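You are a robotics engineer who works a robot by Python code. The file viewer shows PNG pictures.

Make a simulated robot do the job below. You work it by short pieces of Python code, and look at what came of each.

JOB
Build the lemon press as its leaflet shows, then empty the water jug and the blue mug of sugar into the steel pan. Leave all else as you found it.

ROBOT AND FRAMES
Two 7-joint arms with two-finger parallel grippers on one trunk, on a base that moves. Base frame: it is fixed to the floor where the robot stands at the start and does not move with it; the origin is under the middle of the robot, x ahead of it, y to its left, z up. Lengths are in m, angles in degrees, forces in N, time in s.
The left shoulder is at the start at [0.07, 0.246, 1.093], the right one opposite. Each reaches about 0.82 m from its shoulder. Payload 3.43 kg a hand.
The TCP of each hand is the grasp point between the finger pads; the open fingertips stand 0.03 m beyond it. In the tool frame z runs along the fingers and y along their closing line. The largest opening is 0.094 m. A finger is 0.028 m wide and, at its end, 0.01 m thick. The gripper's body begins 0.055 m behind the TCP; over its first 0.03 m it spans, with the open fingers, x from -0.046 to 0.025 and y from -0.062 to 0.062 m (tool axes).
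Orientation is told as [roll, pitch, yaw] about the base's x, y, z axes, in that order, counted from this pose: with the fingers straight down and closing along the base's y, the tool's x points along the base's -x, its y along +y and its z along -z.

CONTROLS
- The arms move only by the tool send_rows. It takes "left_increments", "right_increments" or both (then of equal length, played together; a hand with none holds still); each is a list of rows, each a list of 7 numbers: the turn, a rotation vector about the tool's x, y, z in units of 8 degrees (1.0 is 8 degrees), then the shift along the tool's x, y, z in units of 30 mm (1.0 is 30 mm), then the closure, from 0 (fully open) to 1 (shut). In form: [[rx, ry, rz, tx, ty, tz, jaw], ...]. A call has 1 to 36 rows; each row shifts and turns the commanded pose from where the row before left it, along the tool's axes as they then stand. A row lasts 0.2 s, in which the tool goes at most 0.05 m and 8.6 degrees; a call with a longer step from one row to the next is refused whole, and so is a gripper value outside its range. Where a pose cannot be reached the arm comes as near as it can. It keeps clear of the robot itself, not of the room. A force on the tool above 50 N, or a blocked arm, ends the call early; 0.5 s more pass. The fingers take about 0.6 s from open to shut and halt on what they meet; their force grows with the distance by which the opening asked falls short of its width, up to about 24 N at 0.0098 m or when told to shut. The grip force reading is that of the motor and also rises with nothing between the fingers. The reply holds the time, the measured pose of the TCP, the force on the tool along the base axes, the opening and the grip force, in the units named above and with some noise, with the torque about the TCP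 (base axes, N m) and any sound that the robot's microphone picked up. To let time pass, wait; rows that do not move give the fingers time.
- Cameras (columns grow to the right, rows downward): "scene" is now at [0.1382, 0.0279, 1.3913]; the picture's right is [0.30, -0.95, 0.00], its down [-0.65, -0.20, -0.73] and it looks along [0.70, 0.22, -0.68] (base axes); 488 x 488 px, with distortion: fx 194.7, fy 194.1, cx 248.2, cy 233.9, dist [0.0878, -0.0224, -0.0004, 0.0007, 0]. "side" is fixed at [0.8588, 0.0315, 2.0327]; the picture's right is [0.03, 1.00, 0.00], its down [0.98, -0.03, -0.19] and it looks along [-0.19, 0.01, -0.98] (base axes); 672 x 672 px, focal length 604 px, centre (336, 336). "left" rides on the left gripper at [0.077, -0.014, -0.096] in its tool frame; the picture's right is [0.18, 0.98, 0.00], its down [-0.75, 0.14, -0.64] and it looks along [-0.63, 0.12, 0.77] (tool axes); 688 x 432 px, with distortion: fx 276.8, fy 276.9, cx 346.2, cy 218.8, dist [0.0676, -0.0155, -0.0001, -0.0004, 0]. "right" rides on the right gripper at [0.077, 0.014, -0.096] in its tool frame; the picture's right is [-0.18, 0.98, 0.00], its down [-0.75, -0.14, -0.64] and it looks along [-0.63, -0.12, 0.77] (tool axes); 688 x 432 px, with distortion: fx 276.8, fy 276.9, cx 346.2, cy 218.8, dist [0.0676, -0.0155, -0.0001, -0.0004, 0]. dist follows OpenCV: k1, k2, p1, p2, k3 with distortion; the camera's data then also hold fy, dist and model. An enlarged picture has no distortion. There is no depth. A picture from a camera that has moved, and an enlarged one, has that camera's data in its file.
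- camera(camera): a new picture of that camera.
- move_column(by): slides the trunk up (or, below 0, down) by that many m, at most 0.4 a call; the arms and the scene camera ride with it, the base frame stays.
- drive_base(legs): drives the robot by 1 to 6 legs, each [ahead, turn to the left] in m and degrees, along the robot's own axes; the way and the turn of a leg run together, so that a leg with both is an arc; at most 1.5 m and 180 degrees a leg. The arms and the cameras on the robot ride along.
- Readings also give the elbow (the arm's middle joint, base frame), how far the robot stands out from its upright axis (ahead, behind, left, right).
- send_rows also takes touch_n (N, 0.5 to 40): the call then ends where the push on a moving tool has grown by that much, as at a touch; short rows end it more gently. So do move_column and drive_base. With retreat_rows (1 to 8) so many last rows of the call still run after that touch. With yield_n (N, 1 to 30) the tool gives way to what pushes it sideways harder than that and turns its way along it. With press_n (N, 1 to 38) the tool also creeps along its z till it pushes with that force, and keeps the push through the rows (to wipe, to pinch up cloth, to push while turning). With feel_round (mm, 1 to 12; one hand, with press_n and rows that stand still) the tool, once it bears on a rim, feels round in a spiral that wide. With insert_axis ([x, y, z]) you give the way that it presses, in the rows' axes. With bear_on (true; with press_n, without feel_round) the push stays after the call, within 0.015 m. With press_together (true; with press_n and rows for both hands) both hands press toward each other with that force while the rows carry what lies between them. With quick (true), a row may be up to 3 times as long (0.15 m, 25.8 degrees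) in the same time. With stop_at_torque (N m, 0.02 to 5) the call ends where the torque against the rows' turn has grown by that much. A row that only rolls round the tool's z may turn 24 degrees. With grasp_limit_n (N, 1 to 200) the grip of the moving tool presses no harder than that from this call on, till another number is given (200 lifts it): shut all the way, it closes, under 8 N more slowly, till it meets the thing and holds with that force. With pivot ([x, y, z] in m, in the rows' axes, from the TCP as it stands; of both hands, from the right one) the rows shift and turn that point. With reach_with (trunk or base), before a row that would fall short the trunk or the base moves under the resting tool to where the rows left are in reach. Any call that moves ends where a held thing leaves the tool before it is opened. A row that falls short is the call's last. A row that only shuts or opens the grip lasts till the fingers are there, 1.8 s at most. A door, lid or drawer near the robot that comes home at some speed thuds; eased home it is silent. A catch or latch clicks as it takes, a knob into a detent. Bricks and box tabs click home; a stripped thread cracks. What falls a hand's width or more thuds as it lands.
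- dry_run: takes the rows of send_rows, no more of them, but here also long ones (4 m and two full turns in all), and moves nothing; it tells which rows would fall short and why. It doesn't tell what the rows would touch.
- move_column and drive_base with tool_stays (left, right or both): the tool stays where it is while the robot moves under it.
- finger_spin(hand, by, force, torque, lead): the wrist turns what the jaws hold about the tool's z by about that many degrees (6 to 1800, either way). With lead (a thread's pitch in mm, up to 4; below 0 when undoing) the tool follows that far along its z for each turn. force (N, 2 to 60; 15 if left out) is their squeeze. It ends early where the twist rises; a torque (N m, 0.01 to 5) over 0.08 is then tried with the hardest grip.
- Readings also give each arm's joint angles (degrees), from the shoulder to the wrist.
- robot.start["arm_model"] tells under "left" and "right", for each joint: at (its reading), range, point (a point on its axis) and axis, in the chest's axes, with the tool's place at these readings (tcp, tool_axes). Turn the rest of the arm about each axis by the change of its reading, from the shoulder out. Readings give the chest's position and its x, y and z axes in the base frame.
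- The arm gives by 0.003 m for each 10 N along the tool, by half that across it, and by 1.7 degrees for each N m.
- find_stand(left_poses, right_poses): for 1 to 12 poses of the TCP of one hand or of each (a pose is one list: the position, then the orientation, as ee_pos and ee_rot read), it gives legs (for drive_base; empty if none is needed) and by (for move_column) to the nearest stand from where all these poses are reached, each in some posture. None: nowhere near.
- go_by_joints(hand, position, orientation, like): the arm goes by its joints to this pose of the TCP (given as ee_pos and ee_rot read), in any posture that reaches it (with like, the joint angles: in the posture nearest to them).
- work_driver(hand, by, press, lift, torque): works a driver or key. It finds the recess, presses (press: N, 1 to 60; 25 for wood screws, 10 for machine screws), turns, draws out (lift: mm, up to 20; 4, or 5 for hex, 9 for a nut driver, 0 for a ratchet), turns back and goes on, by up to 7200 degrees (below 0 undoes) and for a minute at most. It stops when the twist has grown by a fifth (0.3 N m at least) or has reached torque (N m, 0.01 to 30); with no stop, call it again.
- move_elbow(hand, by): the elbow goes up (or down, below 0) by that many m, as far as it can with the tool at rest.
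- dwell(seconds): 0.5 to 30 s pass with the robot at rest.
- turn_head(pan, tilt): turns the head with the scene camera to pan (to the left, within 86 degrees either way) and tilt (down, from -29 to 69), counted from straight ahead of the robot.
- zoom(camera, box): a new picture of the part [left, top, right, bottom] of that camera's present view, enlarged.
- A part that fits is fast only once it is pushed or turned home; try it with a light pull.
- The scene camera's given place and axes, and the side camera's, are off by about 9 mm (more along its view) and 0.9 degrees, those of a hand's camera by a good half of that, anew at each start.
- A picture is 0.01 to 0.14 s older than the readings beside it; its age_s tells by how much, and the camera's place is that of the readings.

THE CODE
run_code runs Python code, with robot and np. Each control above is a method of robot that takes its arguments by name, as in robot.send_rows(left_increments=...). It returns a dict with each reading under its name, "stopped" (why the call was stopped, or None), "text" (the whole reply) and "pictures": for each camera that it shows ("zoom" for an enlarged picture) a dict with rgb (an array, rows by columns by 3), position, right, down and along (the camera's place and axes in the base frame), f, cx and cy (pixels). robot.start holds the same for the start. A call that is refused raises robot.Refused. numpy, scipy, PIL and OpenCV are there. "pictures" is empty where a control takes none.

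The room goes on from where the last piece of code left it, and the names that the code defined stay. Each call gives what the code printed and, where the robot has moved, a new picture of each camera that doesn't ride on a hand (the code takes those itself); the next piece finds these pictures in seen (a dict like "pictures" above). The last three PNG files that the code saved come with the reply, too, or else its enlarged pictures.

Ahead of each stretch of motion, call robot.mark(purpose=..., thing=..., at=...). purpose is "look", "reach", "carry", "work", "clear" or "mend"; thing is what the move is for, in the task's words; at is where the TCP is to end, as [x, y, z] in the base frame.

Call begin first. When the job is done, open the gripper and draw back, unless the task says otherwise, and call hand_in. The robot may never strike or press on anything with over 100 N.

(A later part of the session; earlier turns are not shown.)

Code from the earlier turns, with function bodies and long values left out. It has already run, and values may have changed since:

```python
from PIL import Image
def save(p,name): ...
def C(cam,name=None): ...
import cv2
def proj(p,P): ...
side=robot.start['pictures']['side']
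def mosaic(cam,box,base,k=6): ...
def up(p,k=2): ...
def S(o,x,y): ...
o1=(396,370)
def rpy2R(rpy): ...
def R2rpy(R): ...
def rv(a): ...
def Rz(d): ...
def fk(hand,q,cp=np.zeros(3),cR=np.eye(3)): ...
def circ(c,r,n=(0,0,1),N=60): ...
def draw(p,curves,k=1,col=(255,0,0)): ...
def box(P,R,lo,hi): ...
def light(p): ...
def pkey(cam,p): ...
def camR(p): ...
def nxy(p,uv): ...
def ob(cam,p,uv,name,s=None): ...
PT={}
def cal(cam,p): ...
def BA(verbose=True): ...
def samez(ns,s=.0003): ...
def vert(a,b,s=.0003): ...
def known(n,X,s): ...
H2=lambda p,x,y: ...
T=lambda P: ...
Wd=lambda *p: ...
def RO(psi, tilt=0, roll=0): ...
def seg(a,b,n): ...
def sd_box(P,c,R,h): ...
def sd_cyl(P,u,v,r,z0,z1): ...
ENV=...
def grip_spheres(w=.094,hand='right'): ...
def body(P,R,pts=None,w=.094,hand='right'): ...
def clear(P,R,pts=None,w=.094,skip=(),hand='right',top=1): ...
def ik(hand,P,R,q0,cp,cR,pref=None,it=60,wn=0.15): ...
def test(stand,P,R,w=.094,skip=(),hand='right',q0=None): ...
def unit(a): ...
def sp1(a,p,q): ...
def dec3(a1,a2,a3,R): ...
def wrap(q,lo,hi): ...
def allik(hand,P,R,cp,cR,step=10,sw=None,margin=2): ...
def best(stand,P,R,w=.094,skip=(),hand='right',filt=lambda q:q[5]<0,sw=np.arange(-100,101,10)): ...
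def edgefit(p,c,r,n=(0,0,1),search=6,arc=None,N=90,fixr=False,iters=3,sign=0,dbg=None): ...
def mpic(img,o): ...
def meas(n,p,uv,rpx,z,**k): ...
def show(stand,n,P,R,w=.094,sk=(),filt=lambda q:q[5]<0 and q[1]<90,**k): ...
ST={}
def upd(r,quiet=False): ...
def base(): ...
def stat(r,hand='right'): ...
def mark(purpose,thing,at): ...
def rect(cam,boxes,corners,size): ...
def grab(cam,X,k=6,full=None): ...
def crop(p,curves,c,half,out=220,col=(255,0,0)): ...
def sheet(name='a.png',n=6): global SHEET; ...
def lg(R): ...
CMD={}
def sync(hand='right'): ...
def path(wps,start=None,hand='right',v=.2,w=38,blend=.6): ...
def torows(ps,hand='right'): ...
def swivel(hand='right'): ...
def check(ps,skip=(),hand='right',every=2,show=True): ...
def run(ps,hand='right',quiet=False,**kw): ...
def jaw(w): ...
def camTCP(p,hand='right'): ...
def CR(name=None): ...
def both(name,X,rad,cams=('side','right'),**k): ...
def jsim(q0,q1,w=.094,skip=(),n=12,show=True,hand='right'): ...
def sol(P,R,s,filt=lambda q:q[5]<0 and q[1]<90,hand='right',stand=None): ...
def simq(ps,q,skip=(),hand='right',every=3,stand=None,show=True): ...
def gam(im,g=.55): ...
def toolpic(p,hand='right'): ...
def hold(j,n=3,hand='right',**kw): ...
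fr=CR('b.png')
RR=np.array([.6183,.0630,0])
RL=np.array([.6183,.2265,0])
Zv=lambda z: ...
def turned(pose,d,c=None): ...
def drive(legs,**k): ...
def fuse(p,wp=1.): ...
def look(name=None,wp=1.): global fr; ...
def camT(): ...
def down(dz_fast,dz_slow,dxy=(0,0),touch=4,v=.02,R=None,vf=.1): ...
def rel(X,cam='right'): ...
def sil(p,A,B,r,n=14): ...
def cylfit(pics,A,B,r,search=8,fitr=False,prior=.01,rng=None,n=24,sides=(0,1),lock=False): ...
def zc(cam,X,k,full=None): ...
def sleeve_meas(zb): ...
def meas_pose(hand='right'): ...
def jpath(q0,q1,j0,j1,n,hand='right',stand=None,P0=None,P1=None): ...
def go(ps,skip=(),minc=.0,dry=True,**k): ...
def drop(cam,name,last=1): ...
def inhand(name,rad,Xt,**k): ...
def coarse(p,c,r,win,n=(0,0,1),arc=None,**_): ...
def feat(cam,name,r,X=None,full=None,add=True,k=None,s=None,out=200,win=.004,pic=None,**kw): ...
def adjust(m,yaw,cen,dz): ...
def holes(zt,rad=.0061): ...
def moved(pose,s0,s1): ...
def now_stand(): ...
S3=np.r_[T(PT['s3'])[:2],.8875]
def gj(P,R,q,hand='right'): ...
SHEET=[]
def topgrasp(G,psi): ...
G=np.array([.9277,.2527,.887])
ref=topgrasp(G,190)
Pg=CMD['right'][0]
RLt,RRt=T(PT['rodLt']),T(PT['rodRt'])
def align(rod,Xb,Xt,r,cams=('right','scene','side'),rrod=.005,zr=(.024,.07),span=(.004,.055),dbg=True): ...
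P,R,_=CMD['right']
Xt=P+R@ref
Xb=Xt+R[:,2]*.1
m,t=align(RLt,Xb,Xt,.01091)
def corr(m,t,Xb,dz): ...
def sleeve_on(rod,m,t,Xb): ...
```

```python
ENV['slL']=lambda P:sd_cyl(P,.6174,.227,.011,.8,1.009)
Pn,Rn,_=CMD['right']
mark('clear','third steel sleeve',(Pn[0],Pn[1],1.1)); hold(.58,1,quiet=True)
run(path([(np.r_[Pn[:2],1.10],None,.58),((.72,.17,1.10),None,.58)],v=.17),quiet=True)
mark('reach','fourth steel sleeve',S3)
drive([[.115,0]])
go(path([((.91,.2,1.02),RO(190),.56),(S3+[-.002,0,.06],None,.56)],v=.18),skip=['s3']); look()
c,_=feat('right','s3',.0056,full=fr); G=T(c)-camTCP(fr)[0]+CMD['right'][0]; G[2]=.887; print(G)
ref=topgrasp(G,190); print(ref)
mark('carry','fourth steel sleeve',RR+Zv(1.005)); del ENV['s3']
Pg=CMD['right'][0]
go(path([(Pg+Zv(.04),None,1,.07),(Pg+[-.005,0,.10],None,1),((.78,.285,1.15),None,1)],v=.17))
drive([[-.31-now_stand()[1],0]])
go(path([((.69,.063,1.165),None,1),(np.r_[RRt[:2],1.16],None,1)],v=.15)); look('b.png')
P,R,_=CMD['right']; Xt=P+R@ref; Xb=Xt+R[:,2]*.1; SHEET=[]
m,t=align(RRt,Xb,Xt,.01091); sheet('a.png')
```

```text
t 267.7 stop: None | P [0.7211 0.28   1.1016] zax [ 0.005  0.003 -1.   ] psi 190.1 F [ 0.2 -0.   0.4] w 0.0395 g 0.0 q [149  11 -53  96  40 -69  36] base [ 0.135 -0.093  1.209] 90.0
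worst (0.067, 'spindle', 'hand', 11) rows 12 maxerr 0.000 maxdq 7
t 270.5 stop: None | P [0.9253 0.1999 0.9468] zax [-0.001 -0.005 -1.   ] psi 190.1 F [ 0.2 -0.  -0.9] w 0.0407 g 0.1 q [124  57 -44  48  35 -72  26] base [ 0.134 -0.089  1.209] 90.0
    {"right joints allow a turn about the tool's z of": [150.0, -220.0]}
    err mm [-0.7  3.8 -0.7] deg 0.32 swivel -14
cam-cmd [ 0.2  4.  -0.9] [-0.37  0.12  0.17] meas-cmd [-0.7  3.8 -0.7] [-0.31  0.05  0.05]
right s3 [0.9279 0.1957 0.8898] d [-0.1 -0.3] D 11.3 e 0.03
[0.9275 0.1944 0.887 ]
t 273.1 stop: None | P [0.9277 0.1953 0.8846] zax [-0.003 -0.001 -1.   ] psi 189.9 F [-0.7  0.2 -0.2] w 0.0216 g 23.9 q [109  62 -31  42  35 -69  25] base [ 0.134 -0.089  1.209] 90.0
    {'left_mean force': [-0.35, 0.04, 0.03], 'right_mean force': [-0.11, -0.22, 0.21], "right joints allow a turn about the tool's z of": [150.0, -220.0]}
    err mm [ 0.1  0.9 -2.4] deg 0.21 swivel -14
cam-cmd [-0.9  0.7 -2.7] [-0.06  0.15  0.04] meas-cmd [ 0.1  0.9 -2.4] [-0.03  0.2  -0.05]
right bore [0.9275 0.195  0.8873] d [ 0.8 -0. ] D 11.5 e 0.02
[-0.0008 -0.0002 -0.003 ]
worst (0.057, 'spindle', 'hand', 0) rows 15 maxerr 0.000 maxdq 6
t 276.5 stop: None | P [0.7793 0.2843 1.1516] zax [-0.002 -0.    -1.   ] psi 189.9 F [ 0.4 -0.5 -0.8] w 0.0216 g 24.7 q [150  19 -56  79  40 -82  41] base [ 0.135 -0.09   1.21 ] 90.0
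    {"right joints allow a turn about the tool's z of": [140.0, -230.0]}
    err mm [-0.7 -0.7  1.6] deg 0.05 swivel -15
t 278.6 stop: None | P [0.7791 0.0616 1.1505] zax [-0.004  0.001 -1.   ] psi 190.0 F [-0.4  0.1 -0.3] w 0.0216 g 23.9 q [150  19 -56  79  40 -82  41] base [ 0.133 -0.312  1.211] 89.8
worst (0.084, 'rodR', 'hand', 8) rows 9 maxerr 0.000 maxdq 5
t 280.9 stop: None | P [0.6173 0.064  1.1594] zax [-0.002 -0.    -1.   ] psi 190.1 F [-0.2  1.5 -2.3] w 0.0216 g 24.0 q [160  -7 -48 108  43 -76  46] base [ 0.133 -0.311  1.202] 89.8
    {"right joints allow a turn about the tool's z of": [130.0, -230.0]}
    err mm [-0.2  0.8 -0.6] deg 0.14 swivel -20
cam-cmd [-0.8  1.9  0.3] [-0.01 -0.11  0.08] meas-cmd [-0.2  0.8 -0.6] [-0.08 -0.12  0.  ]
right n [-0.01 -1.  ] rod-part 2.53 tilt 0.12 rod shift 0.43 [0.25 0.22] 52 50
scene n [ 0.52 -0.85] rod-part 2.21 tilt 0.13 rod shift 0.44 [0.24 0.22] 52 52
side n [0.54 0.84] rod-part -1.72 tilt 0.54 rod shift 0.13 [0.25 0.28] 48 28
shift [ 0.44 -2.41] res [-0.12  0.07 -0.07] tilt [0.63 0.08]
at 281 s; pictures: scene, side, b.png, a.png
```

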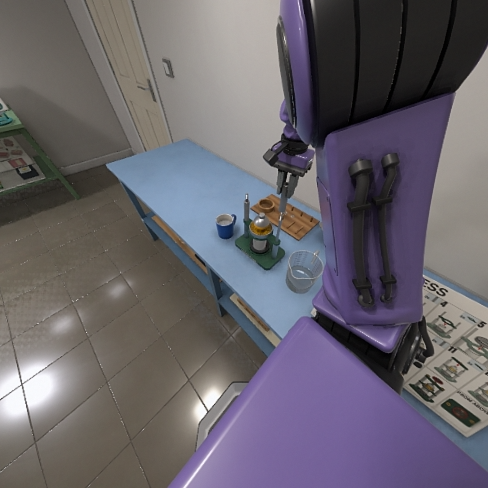

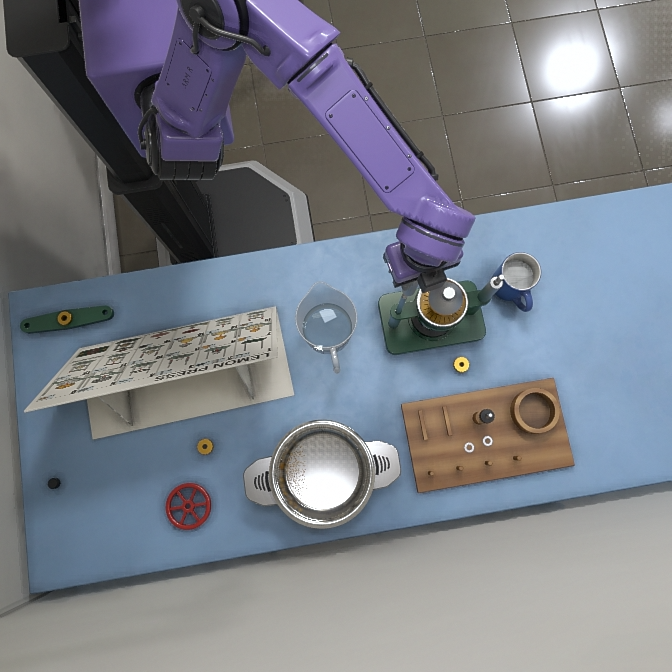

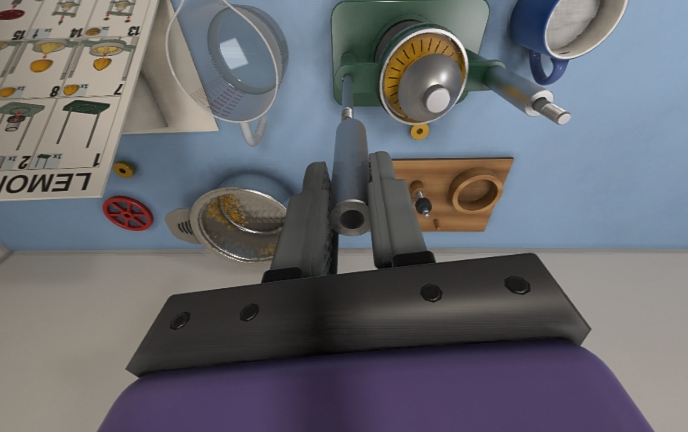

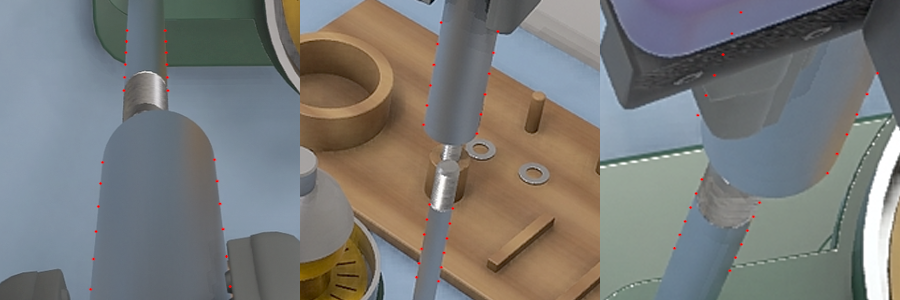

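```python
ref=inhand('bore',.0056,(0,0,-.005),win=.004)[0]; print(ref); SHEET=[]
P,R,_=CMD['right']; Xt=P+R@ref; Xb=Xt+R[:,2]*.1
sleeve_on(RRt,m,np.radians([.15,.0]),Xb); look('b.png');
```

```text
right bore [0.6159 0.0651 1.1653] d [-0.9 -0.1] D 11.2 e 0.24
[ 0.0009  0.0001 -0.005 ]
cam-cmd [-0.7  1.5 -0.7] [-0.06  0.19  0.05] meas-cmd [-1.3  1.5 -0. ] [ 0.05  0.13 -0.03]
right n [ 0.02 -1.  ] rod-part 0.58 tilt -0.08 rod shift 0.48 [0.26 0.25] 51 51
scene n [ 0.52 -0.85] rod-part 0.50 tilt 0.17 rod shift 0.49 [0.23 0.21] 52 52
side n [0.54 0.84] rod-part -0.53 tilt 0.04 rod shift 0.11 [0.24 0.25] 46 30
shift [-0.04 -0.6 ] res [ 0.02 -0.01  0.01] tilt [ 0.19 -0.01]
t 284.4 stop: None | P [0.6168 0.0621 1.1243] zax [-0.002 -0.    -1.   ] psi 190.1 F [-0.4 -0.  -0.3] w 0.0216 g 24.2 q [158  -5 -47 111  42 -69  42] base [ 0.134 -0.311  1.202] 89.8
    {"right joints allow a turn about the tool's z of": [140.0, -230.0]}
    err mm [ 0.1 -0.2  0.2] deg 0.06 swivel -20
t 286.9 stop: None | P [0.6169 0.0626 1.0149] zax [-0.002 -0.    -1.   ] psi 190.1 F [-0.2  0.8 -1.1] w 0.0216 g 23.9 q [147   2 -42 115  43 -49  31] base [ 0.134 -0.311  1.202] 89.8
    {"right joints allow a turn about the tool's z of": [150.0, -250.0]}
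    err mm [0.2 0.3 0.9] deg 0.06 swivel -20
t 288.3 stop: stopped in row 4 (right hand): the force on the tool changed by as much as was asked; the commanded pose now lies on the row's line, as far along as the tool got | P [0.6173 0.0636 1.0044] zax [-0.002 -0.    -1.   ] psi 190.1 F [-0.5  0.1  0.9] w 0.0216 g 23.0 q [146   3 -42 115  43 -48  31] base [ 0.133 -0.311  1.202] 89.8
    {"right joints allow a turn about the tool's z of": [150.0, -250.0], 'stopped in row 4 (right hand)': "the force on the tool changed by as much as was asked; the commanded pose now lies on the row's line, as far along as the tool got"}
    err mm [0.6 1.2 6.4] deg 0.06 swivel -19
    resynced
cam-cmd [1.7 0.2 1.3] [0.09 0.1  0.08] meas-cmd [0. 0. 0.] [0. 0. 0.]
at 288 s; pictures: scene, side, b.png
```

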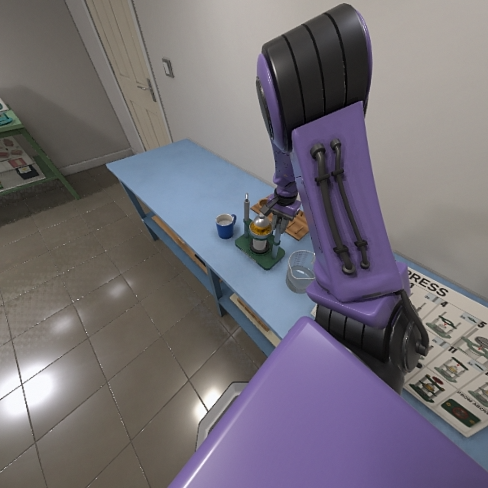

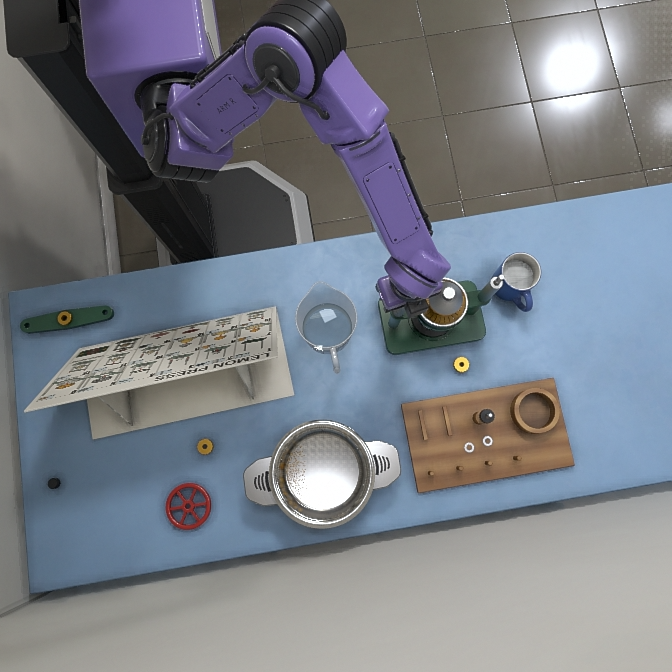

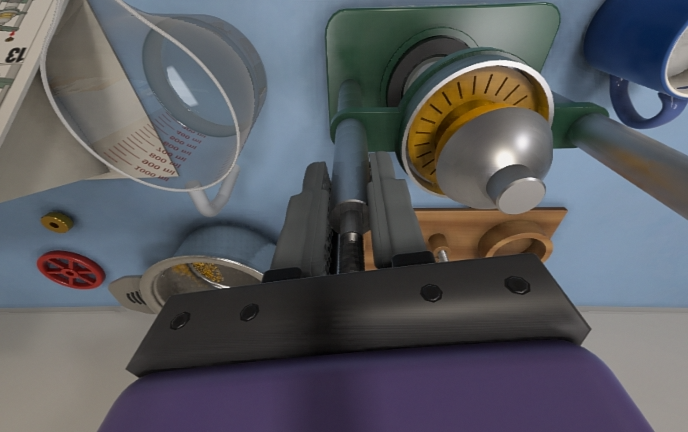

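```python
ENV['slR']=lambda P:sd_cyl(P,.6175,.063,.011,.8,1.009)
BA(False); bA,bB,bo=T(PT['barA']),T(PT['barB']),T(PT['boss']); print(bA,bB,bo)
psB=np.degrees(np.arctan2(*(bB-bA)[1::-1])); Gb=np.r_[bo[:2],.8115]
Pn,Rn,_=CMD['right']; s0=now_stand()
for s1 in [(.134,-.19,5,1.202),(.134,-.16,8,1.202),(.134,-.19,-3,1.202)]:
    hov=(np.r_[bo[:2],1.115],RO(psB),.36); pre=moved(hov,s1,s0); print(s1,pre[0])
    d=path([(np.r_[Pn[:2],1.10],None,.58),pre],start=(Pn,Rn,.58)); q2=simq(d,ST['right_joint angles'],every=40)
    d=path([(Gb,None,.36)],start=hov); q3=simq(d,q2,stand=s1,every=4)
    s2=(s1[0],s1[1],90,s1[3]); pre2=moved((np.array([.6175,.145,1.115]),RO(270),1),s2,s1)
    e=path([(Gb+Zv(.29),None,1),pre2],start=d[-1]); q3=simq(e,q3,stand=s1,every=6)
Image.new('RGB',(4,4)).save('n.png')
```

```text
[ 0.4908 -0.6926  0.7923] [ 0.4906 -0.5285  0.7923] [ 0.4908 -0.6105  0.8005]
(0.134, -0.19, 5, 1.202) [0.5848 0.0061 1.115 ]
   7 [0.585 0.006 1.115] [163 -14 -49 126  45 -66  50] e0.000 sw-24 (0.046, 'rodR', 'hand')
worst (0.008, 'slR', 'hand', 0) rows 8 maxerr 0.000 maxdq 5
   3 [ 0.491 -0.61   1.02 ] [154  -5 -44 130  47 -46  38] e0.000 sw-22 (0.088, 'wallR', 'wrist')
   7 [ 0.491 -0.61   0.868] [135  18 -32 123  50 -17  20] e0.000 sw-12 (0.047, 'leaf', 'hand')
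   10 [ 0.491 -0.61   0.812] [126  27 -25 117  49  -9  14] e0.000 sw-7 (0.023, 'leaf', 'hand')
worst (0.023, 'leaf', 'hand', 10) rows 11 maxerr 0.000 maxdq 8
   5 [ 0.491 -0.61   0.989] [150  -2 -42 130  49 -40  34] e0.000 sw-21 (0.088, 'wallR', 'wrist')
   11 [ 0.496 -0.618  1.105] [164  -9 -47 125  40 -62  29] e0.000 sw-19 (0.08, 'wallR', 'wrist')
   17 [ 0.505 -0.634  1.111] [169  -1 -44 121  27 -61  -8] e0.000 sw-9 (0.064, 'wallR', 'hand')
   22 [ 0.51  -0.642  1.115] [169   1 -44 119  26 -62 -33] e0.000 sw-8 (0.056, 'wallR', 'wrist')
worst (0.024, 'leaf', 'hand', 0) rows 23 maxerr 0.000 maxdq 8
(0.134, -0.16, 8, 1.202) [ 0.6304 -0.0223  1.115 ]
   7 [ 0.63  -0.022  1.115] [161  -9 -57 124  43 -65  46] e0.000 sw-21 (0.058, 'rodR', 'hand')
worst (0.008, 'slR', 'hand', 0) rows 8 maxerr 0.000 maxdq 5
   3 [ 0.491 -0.61   1.02 ] [154   1 -52 127  44 -46  35] e0.000 sw-20 (0.088, 'wallR', 'wrist')
   7 [ 0.491 -0.61   0.868] [138  25 -39 121  45 -18  19] e0.000 sw-11 (0.047, 'leaf', 'hand')
   10 [ 0.491 -0.61   0.812] [129  34 -32 115  44 -11  15] e0.000 sw-7 (0.023, 'leaf', 'hand')
worst (0.023, 'leaf', 'hand', 10) rows 11 maxerr 0.000 maxdq 8
   5 [ 0.491 -0.61   0.984] [150   6 -49 127  45 -39  31] e0.000 sw-19 (0.088, 'wallR', 'wrist')
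   11 [ 0.494 -0.607  1.104] [164  -6 -54 124  37 -61  28] e0.000 sw-17 (0.091, 'wallR', 'wrist')
   17 [ 0.499 -0.601  1.11 ] [169  -3 -50 124  30 -61  -9] e0.000 sw-11 (0.096, 'wallR', 'hand')
   23 [ 0.503 -0.596  1.115] [169  -4 -49 124  30 -62 -40] e0.000 sw-11 (0.101, 'wallR', 'hand')
worst (0.024, 'leaf', 'hand', 0) rows 24 maxerr 0.000 maxdq 8
(0.134, -0.19, -3, 1.202) [0.5363 0.0658 1.115 ]
   7 [0.536 0.066 1.115] [161 -17 -39 121  48 -68  54] e0.000 sw-26 (0.08, 'rodR', 'hand')
worst (0.008, 'slR', 'hand', 0) rows 8 maxerr 0.000 maxdq 5
   3 [ 0.491 -0.61   1.02 ] [151 -11 -34 125  51 -49  43] e0.000 sw-24 (0.088, 'wallR', 'wrist')
   7 [ 0.491 -0.61   0.868] [130   6 -24 118  55 -23  25] e0.000 sw-16 (0.047, 'leaf', 'hand')
   10 [ 0.491 -0.61   0.812] [121  12 -20 112  56 -16  20] e0.000 sw-12 (0.023, 'leaf', 'hand')
worst (0.023, 'leaf', 'hand', 10) rows 11 maxerr 0.000 maxdq 7
   5 [ 0.491 -0.61   0.989] [147  -8 -33 124  52 -44  39] e0.000 sw-23 (0.088, 'wallR', 'wrist')
   11 [ 0.478 -0.632  1.105] [163 -11 -39 122  41 -63  30] e0.000 sw-20 (0.066, 'wallR', 'wrist')
   17 [ 0.453 -0.673  1.112] [169  -1 -41 120  26 -62 -12] e0.000 sw-8 (0.024, 'wallR', 'hand')
   21 [ 0.443 -0.69   1.115] [169   1 -44 119  26 -62 -33] e0.000 sw-8 (0.008, 'wallR', 'wrist')
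worst (0.008, 'wallR', 'wrist', 21) rows 22 maxerr 0.000 maxdq 8
at 288 s; pictures: none, as the robot has not moved
```

```python
s1=(.134,-.19,0,1.202); hov=(np.r_[bo[:2],1.115],RO(psB),.36); pre=moved(hov,s1,s0)
mark('clear','fourth steel sleeve',(Pn[0],Pn[1],1.1)); hold(.62,1,quiet=True)
mark('reach','green crossbar',Gb)
go(path([(np.r_[Pn[:2],1.105],None,.62),pre],v=.17))
drive([[s1[1]-s0[1],0],[0,s1[2]-s0[2]]])
go(path([(Gb+Zv(.05),RO(psB),.36)],v=.17)); look('b.png')
c1,_=feat('right','boss',.0065,full=fr,win=.004);c2,_=feat('right','barA',.006,full=fr,win=.004); sheet('a.png'); print(camTCP(fr)[0],CMD['right'][0])
```

```text
worst (0.006, 'slR', 'hand', 0) rows 8 maxerr 0.000 maxdq 5
t 291.2 stop: None | P [0.5539 0.0424 1.1153] zax [ 0.  0. -1.] psi 179.8 F [ 0.2 -0.4  0. ] w 0.0598 g 0.1 q [162 -16 -43 124  47 -67  52] base [ 0.134 -0.311  1.203] 89.8
    {"right joints allow a turn about the tool's z of": [20.0, -230.0]}
    err mm [-1.5 -1.8  0.3] deg 0.09 swivel -25
t 296.4 stop: None | P [ 0.4888 -0.6078  1.1164] zax [-0.002 -0.002 -1.   ] psi 90.2 F [ 0.2 -0.  -0.8] w 0.0598 g 0.0 q [162 -16 -43 124  47 -67  52] base [ 0.134 -0.19   1.204] 0.5
worst (0.044, 'leaf', 'hand', 10) rows 11 maxerr 0.000 maxdq 6
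t 299.1 stop: None | P [ 0.4935 -0.6109  0.8612] zax [-0.002 -0.    -1.   ] psi 90.4 F [-0.1  0.7 -0.9] w 0.0598 g 0.0 q [131  12 -26 119  51 -19  24] base [ 0.135 -0.19   1.204] 0.5
    {"right joints allow a turn about the tool's z of": [160.0, -300.0]}
    err mm [ 2.7 -0.5 -0.3] deg 0.28 swivel -13
cam-cmd [ 1.5 -1.2 -0.2] [0.05 0.04 0.19] meas-cmd [ 2.7 -0.5 -0.3] [-0.    0.1   0.26]
right boss [ 0.4906 -0.612   0.8005] d [-0.2 -1.6] D 13.2 e 0.02
right barA [ 0.4906 -0.6945  0.7923] d [-0.3 -2. ] D 11.9 e 0.24
[ 0.4923 -0.6117  0.8613] [ 0.4922 -0.611   0.8613]
at 299 s; pictures: scene, side, b.png, a.png
```

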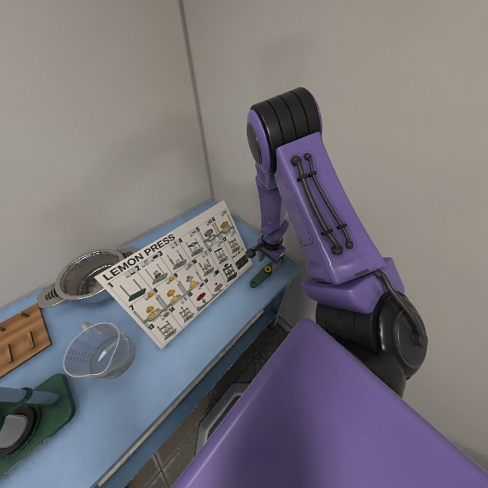

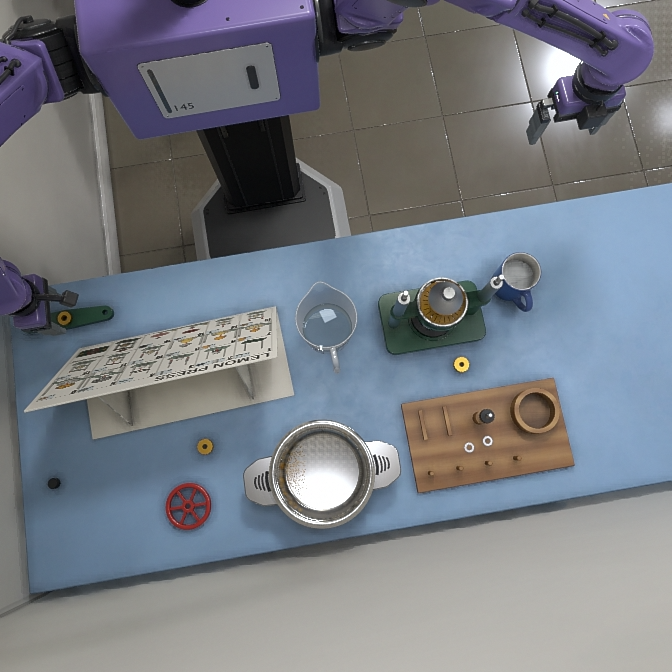

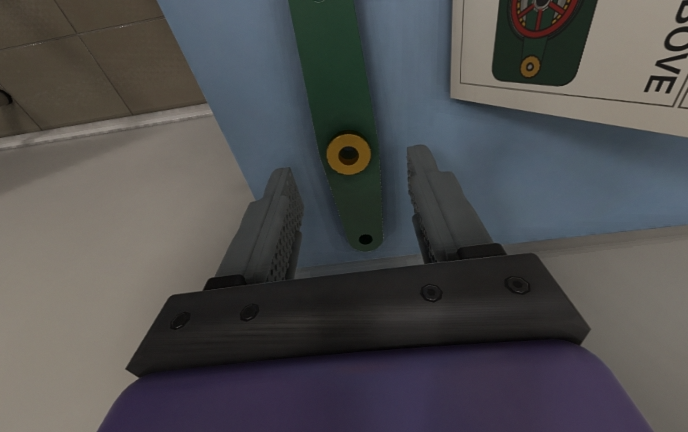

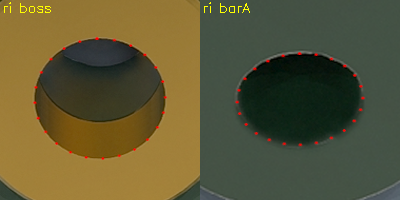

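```python
Gb=np.array([.4906,-.611,.8125])
run(path([(Gb,RO(90.1),.42)],v=.07,blend=.4),quiet=True)
hold(1,1); look()
refb=inhand('boss',.0065,(0,0,.012),win=.004)[0]; print(refb)
refh=inhand('hB',.006,(.082,0,.020),win=.005,arc=[(180,360)])[0]; print(refh)
mark('carry','green crossbar',(.6175,.145,1.041))
Pg,Rg,_=CMD['right']; s0=now_stand(); s1=(s0[0],s0[1],90,s0[3])
e=path([(Pg+Zv(.04),None,1,.08),(Pg+[.002,0,.305],None,1)],v=.17); q=simq(e,ST['right_joint angles'],show=False)
for vv in (0,-.06):
  s1=(s0[0],s0[1]+vv,90,s0[3]); p0=moved(e[-1],s0,s1); print(p0[0])
  for psi in (270,90):
    f_=path([((.6175,.145,1.115),RO(psi),1),((.6175,.145,1.041),None,1)],start=p0); simq(f_,q,stand=s1,every=9)
sheet('a.png')
```

```text
t 301.9 stop: None | P [ 0.4922 -0.6093  0.8133] zax [-0.002 -0.    -1.   ] psi 90.2 F [-0.3  0.5  0.1] w 0.0398 g 24.2 q [123  19 -21 114  51 -13  20] base [ 0.134 -0.19   1.204] 0.5
    {'left_mean force': [0.18, 0.32, 0.22], 'right_mean force': [-0.05, 0.06, 0.03], "right joints allow a turn about the tool's z of": [170.0, -300.0]}
    err mm [1.6 1.7 0.8] deg 0.18 swivel -9
cam-cmd [ 1.1 -1.5 -0.2] [0.07 0.19 0.17] meas-cmd [1.6 1.7 0.8] [-0.    0.1   0.15]
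right boss [ 0.4915 -0.6133  0.8003] d [-0.2 -0.8] D 13.3 e 0.23
[-0.0008 -0.0002  0.012 ]
right hB [ 0.4917 -0.5306  0.7925] d [ 0.4 -0.1] D 12.4 e 0.47
[0.0819 0.0004 0.02  ]
worst (0.052, 'leaf', 'hand', 0) rows 14 maxerr 0.000 maxdq 6
[0.5583 0.1659 1.1177]
   8 [0.595 0.153 1.116] [169  -2 -42 121  28 -62   3] e0.000 sw-9 (0.071, 'rodL', 'hand')
   16 [0.617 0.145 1.041] [163   9 -42 122  20 -46 -36] e0.000 sw-5 (0.019, 'cap', 'hand')
worst (0.019, 'cap', 'hand', 16) rows 17 maxerr 0.000 maxdq 8
   8 [0.595 0.153 1.116] [153 -17 -54 121  56 -71  97] e0.000 sw-33 (0.072, 'rodL', 'hand')
   16 [0.617 0.145 1.041] [141 -11 -55 122  65 -61 117] e0.000 sw-37 (0.019, 'cap', 'hand')
worst (0.019, 'cap', 'hand', 16) rows 17 maxerr 0.000 maxdq 6
[0.5583 0.1059 1.1177]
   8 [0.595 0.13  1.116] [165   0 -38 114  29 -64   7] e0.000 sw-10 (0.068, 'rodR', 'hand')
   16 [0.617 0.145 1.041] [159  14 -34 111  14 -51 -23] e0.000 sw-1 (0.019, 'cap', 'hand')
worst (0.019, 'cap', 'hand', 16) rows 17 maxerr 0.000 maxdq 6
   8 [0.595 0.13  1.116] [150 -15 -51 114  58 -73 102] e0.000 sw-34 (0.068, 'rodR', 'hand')
   16 [0.617 0.145 1.041] [137 -10 -52 111  66 -66 127] e0.000 sw-38 (0.019, 'cap', 'hand')
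worst (0.019, 'cap', 'hand', 16) rows 17 maxerr 0.000 maxdq 7
at 302 s; pictures: scene, side, a.png
```

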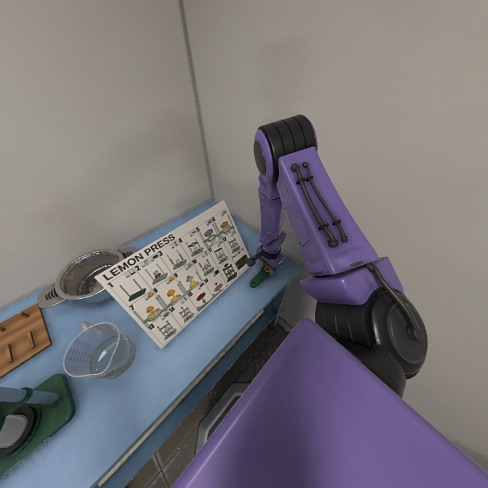

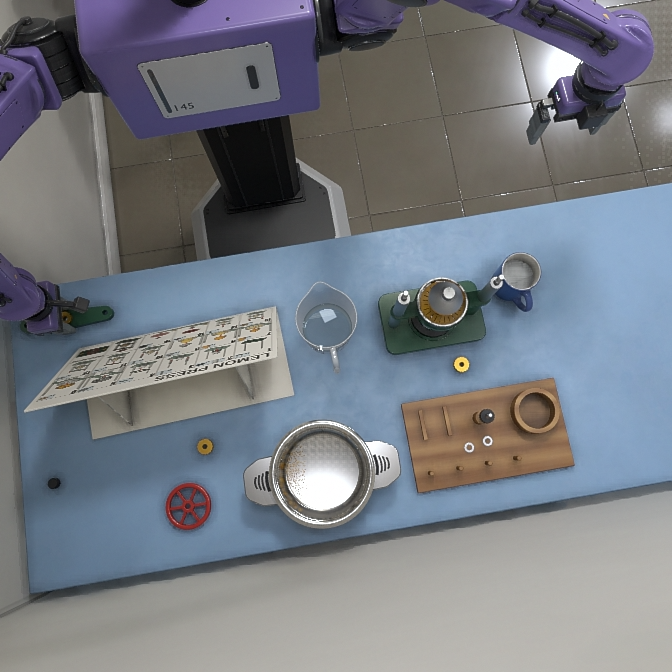

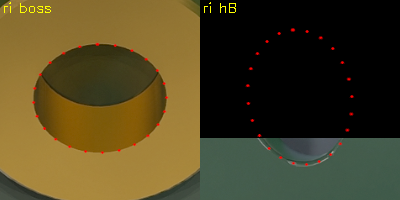

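```python
go(e); assert ST['right_width']>.035
drive([[0,90-now_stand()[2]]])
go(path([((.6175,.145,1.112),RO(90),1),((.6175,.145,1.093),None,1)],v=.1)); look('b.png')
print(inhand('boss',.0065,(0,0,.012),win=.004)[0]); SHEET=[]
m,yaw,cen=holes(CMD['right'][0][2]-.0205,.006); SHEET=[cv2.resize(x,(300,300),interpolation=cv2.INTER_CUBIC) for x in SHEET]; sheet('a.png')
```

```text
worst (0.052, 'leaf', 'hand', 0) rows 14 maxerr 0.000 maxdq 6
t 305.3 stop: None | P [ 0.4917 -0.6099  1.1181] zax [-0.002 -0.    -1.   ] psi 90.2 F [-0.2  0.1 -2.1] w 0.0398 g 24.2 q [162 -16 -43 123  46 -67  53] base [ 0.135 -0.19   1.205] 0.5
    {"right joints allow a turn about the tool's z of": [20.0, -230.0]}
    err mm [-1.8  1.1  0.4] deg 0.05 swivel -25
t 309.6 stop: None | P [0.5547 0.1678 1.1166] zax [-0.002 -0.003 -1.   ] psi 180.0 F [-0.7 -0.  -2.6] w 0.0398 g 24.2 q [162 -16 -42 123  46 -67  53] base [ 0.135 -0.19   1.205] 90.0
worst (0.065, 'rodL', 'hand', 15) rows 16 maxerr 0.000 maxdq 6
t 313.5 stop: None | P [0.6172 0.1441 1.094 ] zax [ 0.005  0.003 -1.   ] psi 90.0 F [ 0.7  0.4 -2.8] w 0.0398 g 24.1 q [146 -15 -59 121  62 -70 123] base [ 0.135 -0.189  1.205] 90.0
    {"right joints allow a turn about the tool's z of": [50.0, -320.0]}
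    err mm [-0.3 -0.9  1. ] deg 0.36 swivel -37
cam-cmd [-1.1 -3.5  0.3] [ 0.17 -0.29  0.09] meas-cmd [-0.3 -0.9  1. ] [ 0.2  -0.3   0.05]
right boss [0.6163 0.1407 1.0813] d [-0.2 -0.9] D 13.3 e 0.25
[-0.0009 -0.0002  0.012 ]
side holeR [0.6165 0.0623 1.0729] d [-0.9 -0.9] D 12.0 e 0.53
side holeL [0.6167 0.2265 1.0729] d [-0.7 -0.4] D 12.0 e 0.37
shift [0.82 0.66] yaw 0.09 spacing 164.28
at 313 s; pictures: scene, side, b.png, a.png
```

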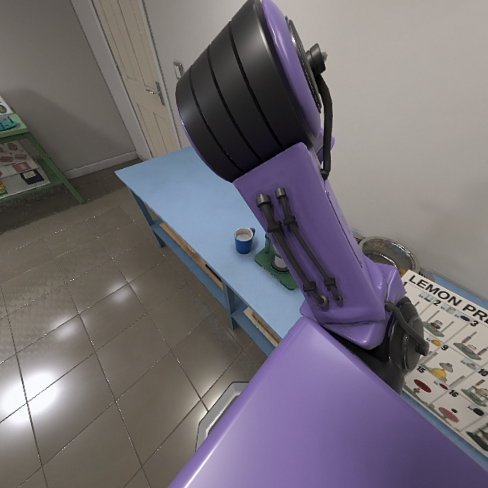

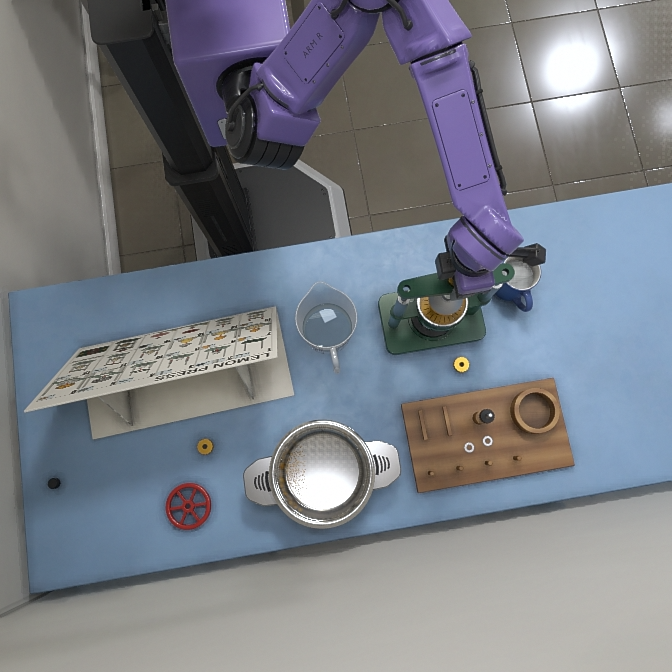

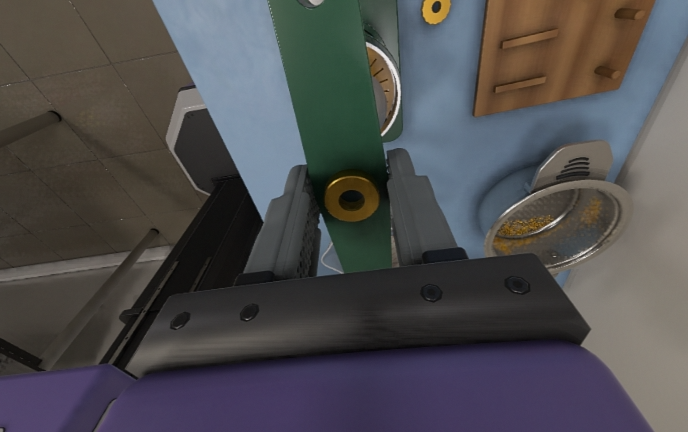

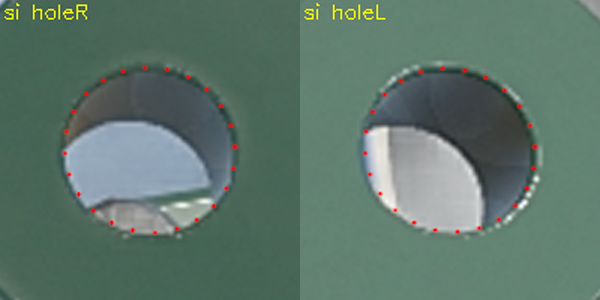

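```python
p1=adjust(m,yaw,cen,1.0815-CMD['right'][0][2]); ps_=np.degrees(np.arctan2(p1[1][1,0],p1[1][0,0])); R1=RO(ps_)
c_=p1[0]+p1[1][:,2]*.026; p1=(c_-R1[:,2]*.026,R1,1)
run(path([p1],v=.03,blend=.3)); look()
m,yaw,cen=holes(CMD['right'][0][2]-.0205,.006); SHEET=[cv2.resize(x,(300,300),interpolation=cv2.INTER_CUBIC) for x in SHEET]; sheet('a.png')
```

```text
t 314.9 stop: None | P [0.6182 0.1439 1.0813] zax [-0.002 -0.003 -1.   ] psi 90.0 F [-0.4 -0.  -2.7] w 0.0398 g 24.1 q [145 -14 -58 120  62 -68 122] base [ 0.135 -0.19   1.205] 90.0
    {"right joints allow a turn about the tool's z of": [50.0, -320.0]}
    err mm [ 0.3 -0.3 -0.2] deg 0.24 swivel -37
cam-cmd [ 0.5 -1.9  0.3] [-0.16  0.08  0.05] meas-cmd [ 0.3 -0.3 -0.2] [-0.2   0.1  -0.08]
side holeR [0.6176 0.0629 1.061 ] d [ 0.1 -0.3] D 12.0 e 0.49
side holeL [0.618  0.2269 1.061 ] d [ 0.6 -0.1] D 12.0 e 0.26
shift [-0.34  0.18] yaw 0.15 spacing 164.00
at 315 s; pictures: scene, side, a.png
```

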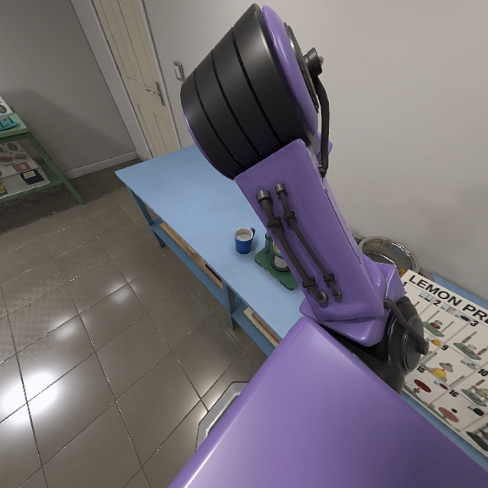

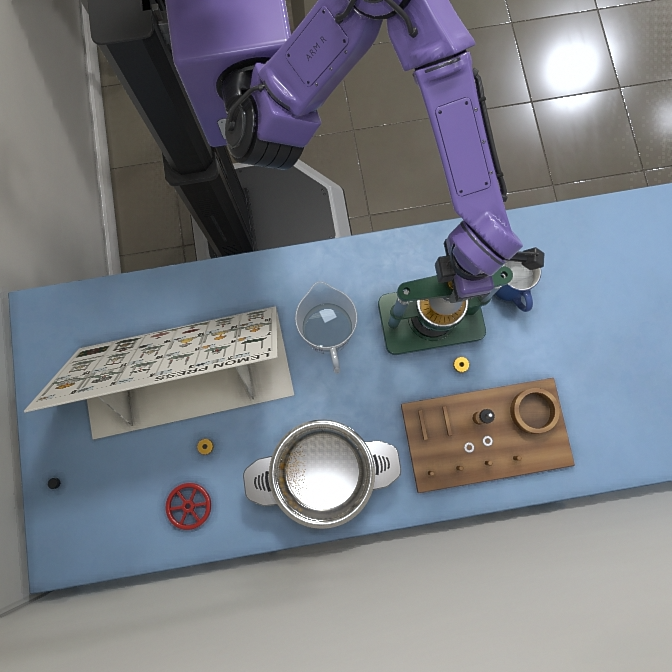

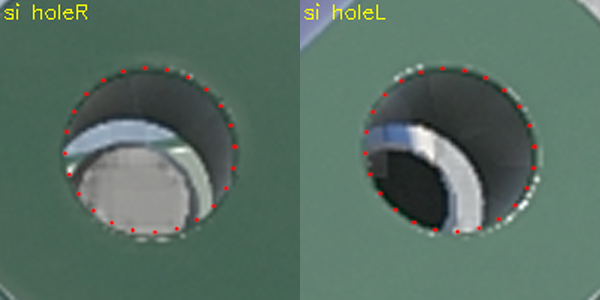

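```python
p1=adjust(m*.5,yaw*.5,cen,-.0005)
a=path([(p1[0]-Zv(.012),None,1)],start=p1,v=.01,blend=0); b=path([(np.r_[p1[0][:2],1.035],None,1)],start=a[-1],v=.022,blend=0)
r=run([p1]+a+b,touch_n=7); look('b.png'); print(r['right_wrist_torque'])
m,yaw,cen=holes(CMD['right'][0][2]-.0205,.006); SHEET=[cv2.resize(x,(300,300),interpolation=cv2.INTER_CUBIC) for x in SHEET]; sheet('a.png')
```

```text
t 318.0 stop: stopped in row 13 (right hand): the force on the tool changed by as much as was asked; the commanded pose now lies on the row's line, as far along as the tool got | P [0.6191 0.1447 1.0554] zax [-0.003 -0.005 -1.   ] psi 90.1 F [-0.7  0.4 -2.4] w 0.0398 g 24.1 q [143 -11 -56 121  63 -64 119] base [ 0.135 -0.189  1.204] 90.0
    {"right joints allow a turn about the tool's z of": [50.0, -320.0], 'stopped in row 13 (right hand)': "the force on the tool changed by as much as was asked; the commanded pose now lies on the row's line, as far along as the tool got"}
    err mm [ 1.1  1.1 20.4] deg 0.23 swivel -36
    resynced
cam-cmd [-0.4  0.3 -0.8] [0.13 0.06 0.04] meas-cmd [0. 0. 0.] [0. 0. 0.]
[-0.03, 0.03, -0.01]
side holeR [0.6168 0.0649 1.0346] d [-0.6  1.8] D 12.0 e 0.38
side holeL [0.6163 0.2293 1.0346] d [-1.1  2.3] D 12.0 e 0.60
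shift [ 0.87 -2.05] yaw -0.16 spacing 164.33
at 318 s; pictures: scene, side, b.png, a.png
```

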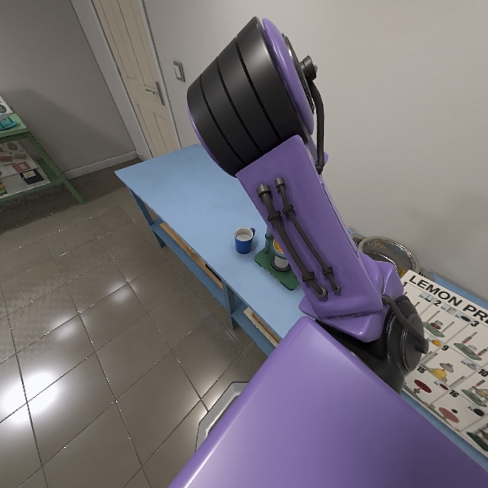

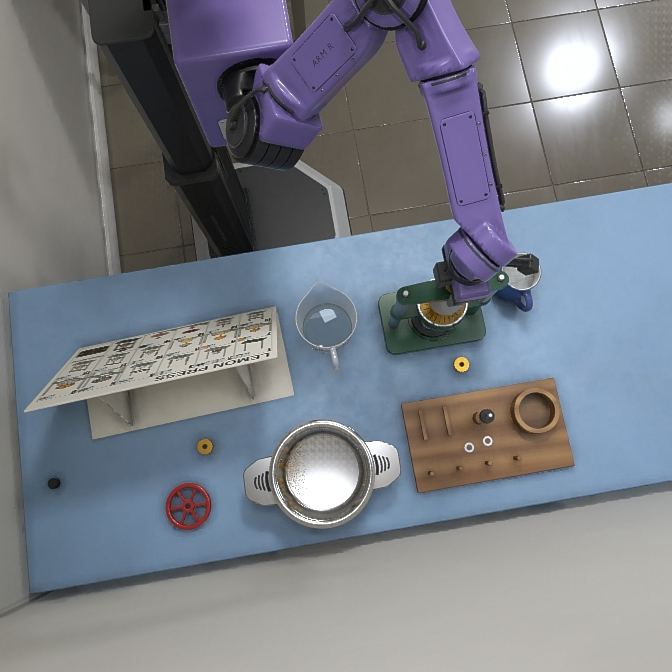

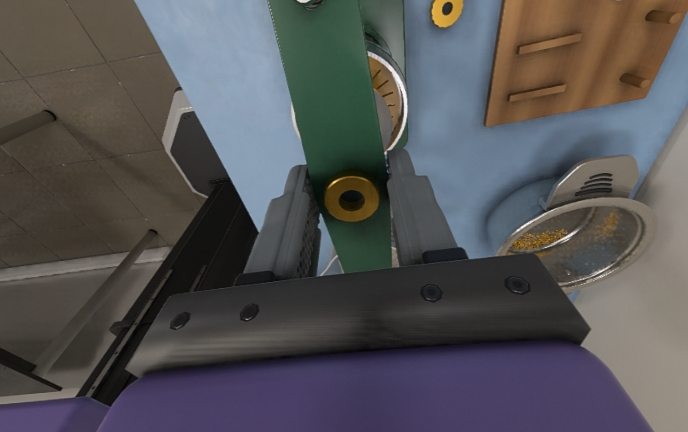

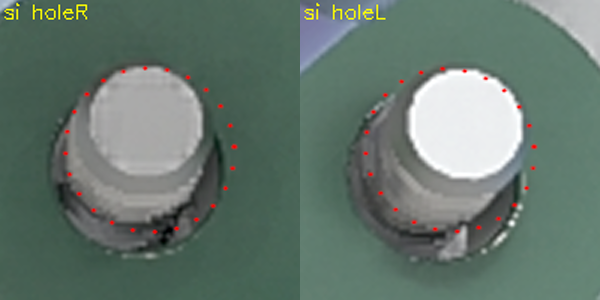

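```python
def holes2(zt,rad=.0061):
    out=[]
    for n,t in [('R',PT['rodRt']),('L',PT['rodLt'])]:
        c,_=feat('side','hole'+n,rad,X=np.r_[t[:2],zt],add=False,win=.0015,fixr=True,search=2.5,arc=[(-115,45)]); out.append(T(c))
    d=[T(PT['rodRt'])-out[0],T(PT['rodLt'])-out[1]]
    yaw=-np.degrees((d[1][0]-d[0][0])/.1638); m=(d[0]+d[1])[:2]/2
    print('shift',(m*1000).round(2),'yaw %.2f'%yaw); return m,yaw,(out[0]+out[1])/2
m,yaw,cen=holes2(CMD['right'][0][2]-.0205)
print(inhand('boss',.0065,(0,0,.012),win=.004)[0]); SHEET.pop()
feat('side','rodRt',.004,add=False,win=.002);feat('side','rodLt',.004,add=False,win=.002);SHEET=SHEET[:2]
a=grab('right',PT['rodLt'],6,fr); SHEET.append(cv2.resize(gam(a['rgb'][:300,194:494],.7),(200,200)))
SHEET=[cv2.resize(x,(350,350),interpolation=cv2.INTER_CUBIC) for x in SHEET]; sheet('a.png')
```

```text
side holeR [0.6162 0.0651 1.0346] d [-1.3  2. ] D 12.2 e 0.51
side holeL [0.6157 0.2275 1.0346] d [-1.7  0.6] D 12.2 e 0.51
shift [ 1.48 -1.27] yaw -0.16
right boss [0.6186 0.144  1.0426] d [-0.1 -0.9] D 13.3 e 0.24
[-0.0009 -0.0001  0.012 ]
side rodRt [0.6175 0.0633 1.0463] d [0.1 0.1] D 7.9 e 0.23
side rodLt [0.6174 0.2271 1.0462] d [0.  0.1] D 8.0 e 0.24
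at 318 s; pictures: a.png
```

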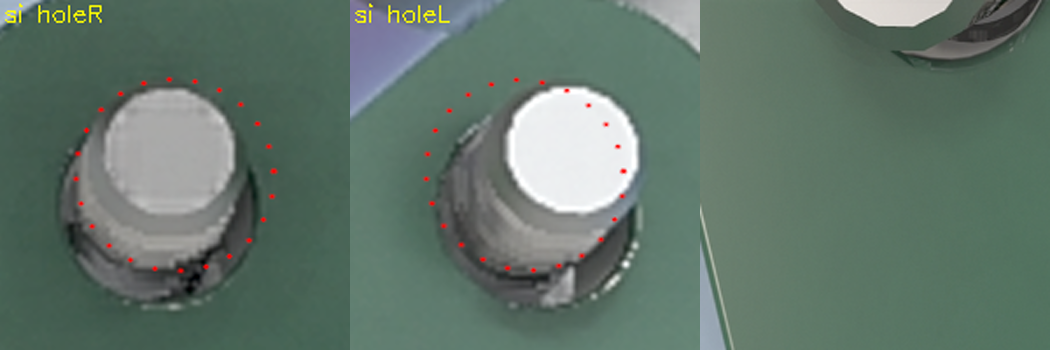

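```python
P,R,_=CMD['right']; p1=(P+[-.0004,-.0007,.0003],R,1)
a=path([(p1[0]-Zv(.021),None,1)],start=p1,v=.012,blend=0)
r=run([p1,p1]+a,touch_n=8); look('b.png'); print(r['right_wrist_torque'],CMD['right'][0])
a=zc('side',Wd(.6175,.145,1.03),5); save(draw(a,[circ(np.r_[PT[n][:2],CMD['right'][0][2]-.0205],.0061) for n in ('rodRt','rodLt')],2)[400:950,50:1300],'a.png')
```

```text
t 319.7 stop: stopped in row 6 (right hand): the force on the tool changed by as much as was asked; the commanded pose now lies on the row's line, as far along as the tool got | P [0.6185 0.1452 1.0565] zax [-0.002 -0.002 -1.   ] psi 90.0 F [ 1.1 -0.  -0.5] w 0.0398 g 24.0 q [143 -12 -56 121  63 -64 119] base [ 0.134 -0.19   1.204] 90.0
    {"right joints allow a turn about the tool's z of": [50.0, -320.0], 'stopped in row 6 (right hand)': "the force on the tool changed by as much as was asked; the commanded pose now lies on the row's line, as far along as the tool got"}
    err mm [-0.1  1.1 22.1] deg 0.23 swivel -36
    resynced
cam-cmd [-0.7 -3.2  0.2] [ 0.04 -0.02  0.12] meas-cmd [0. 0. 0.] [0. 0. 0.]
[0.04, -0.03, 0.02] [0.6183 0.1441 1.0566]
at 320 s; pictures: scene, side, b.png, a.png
```

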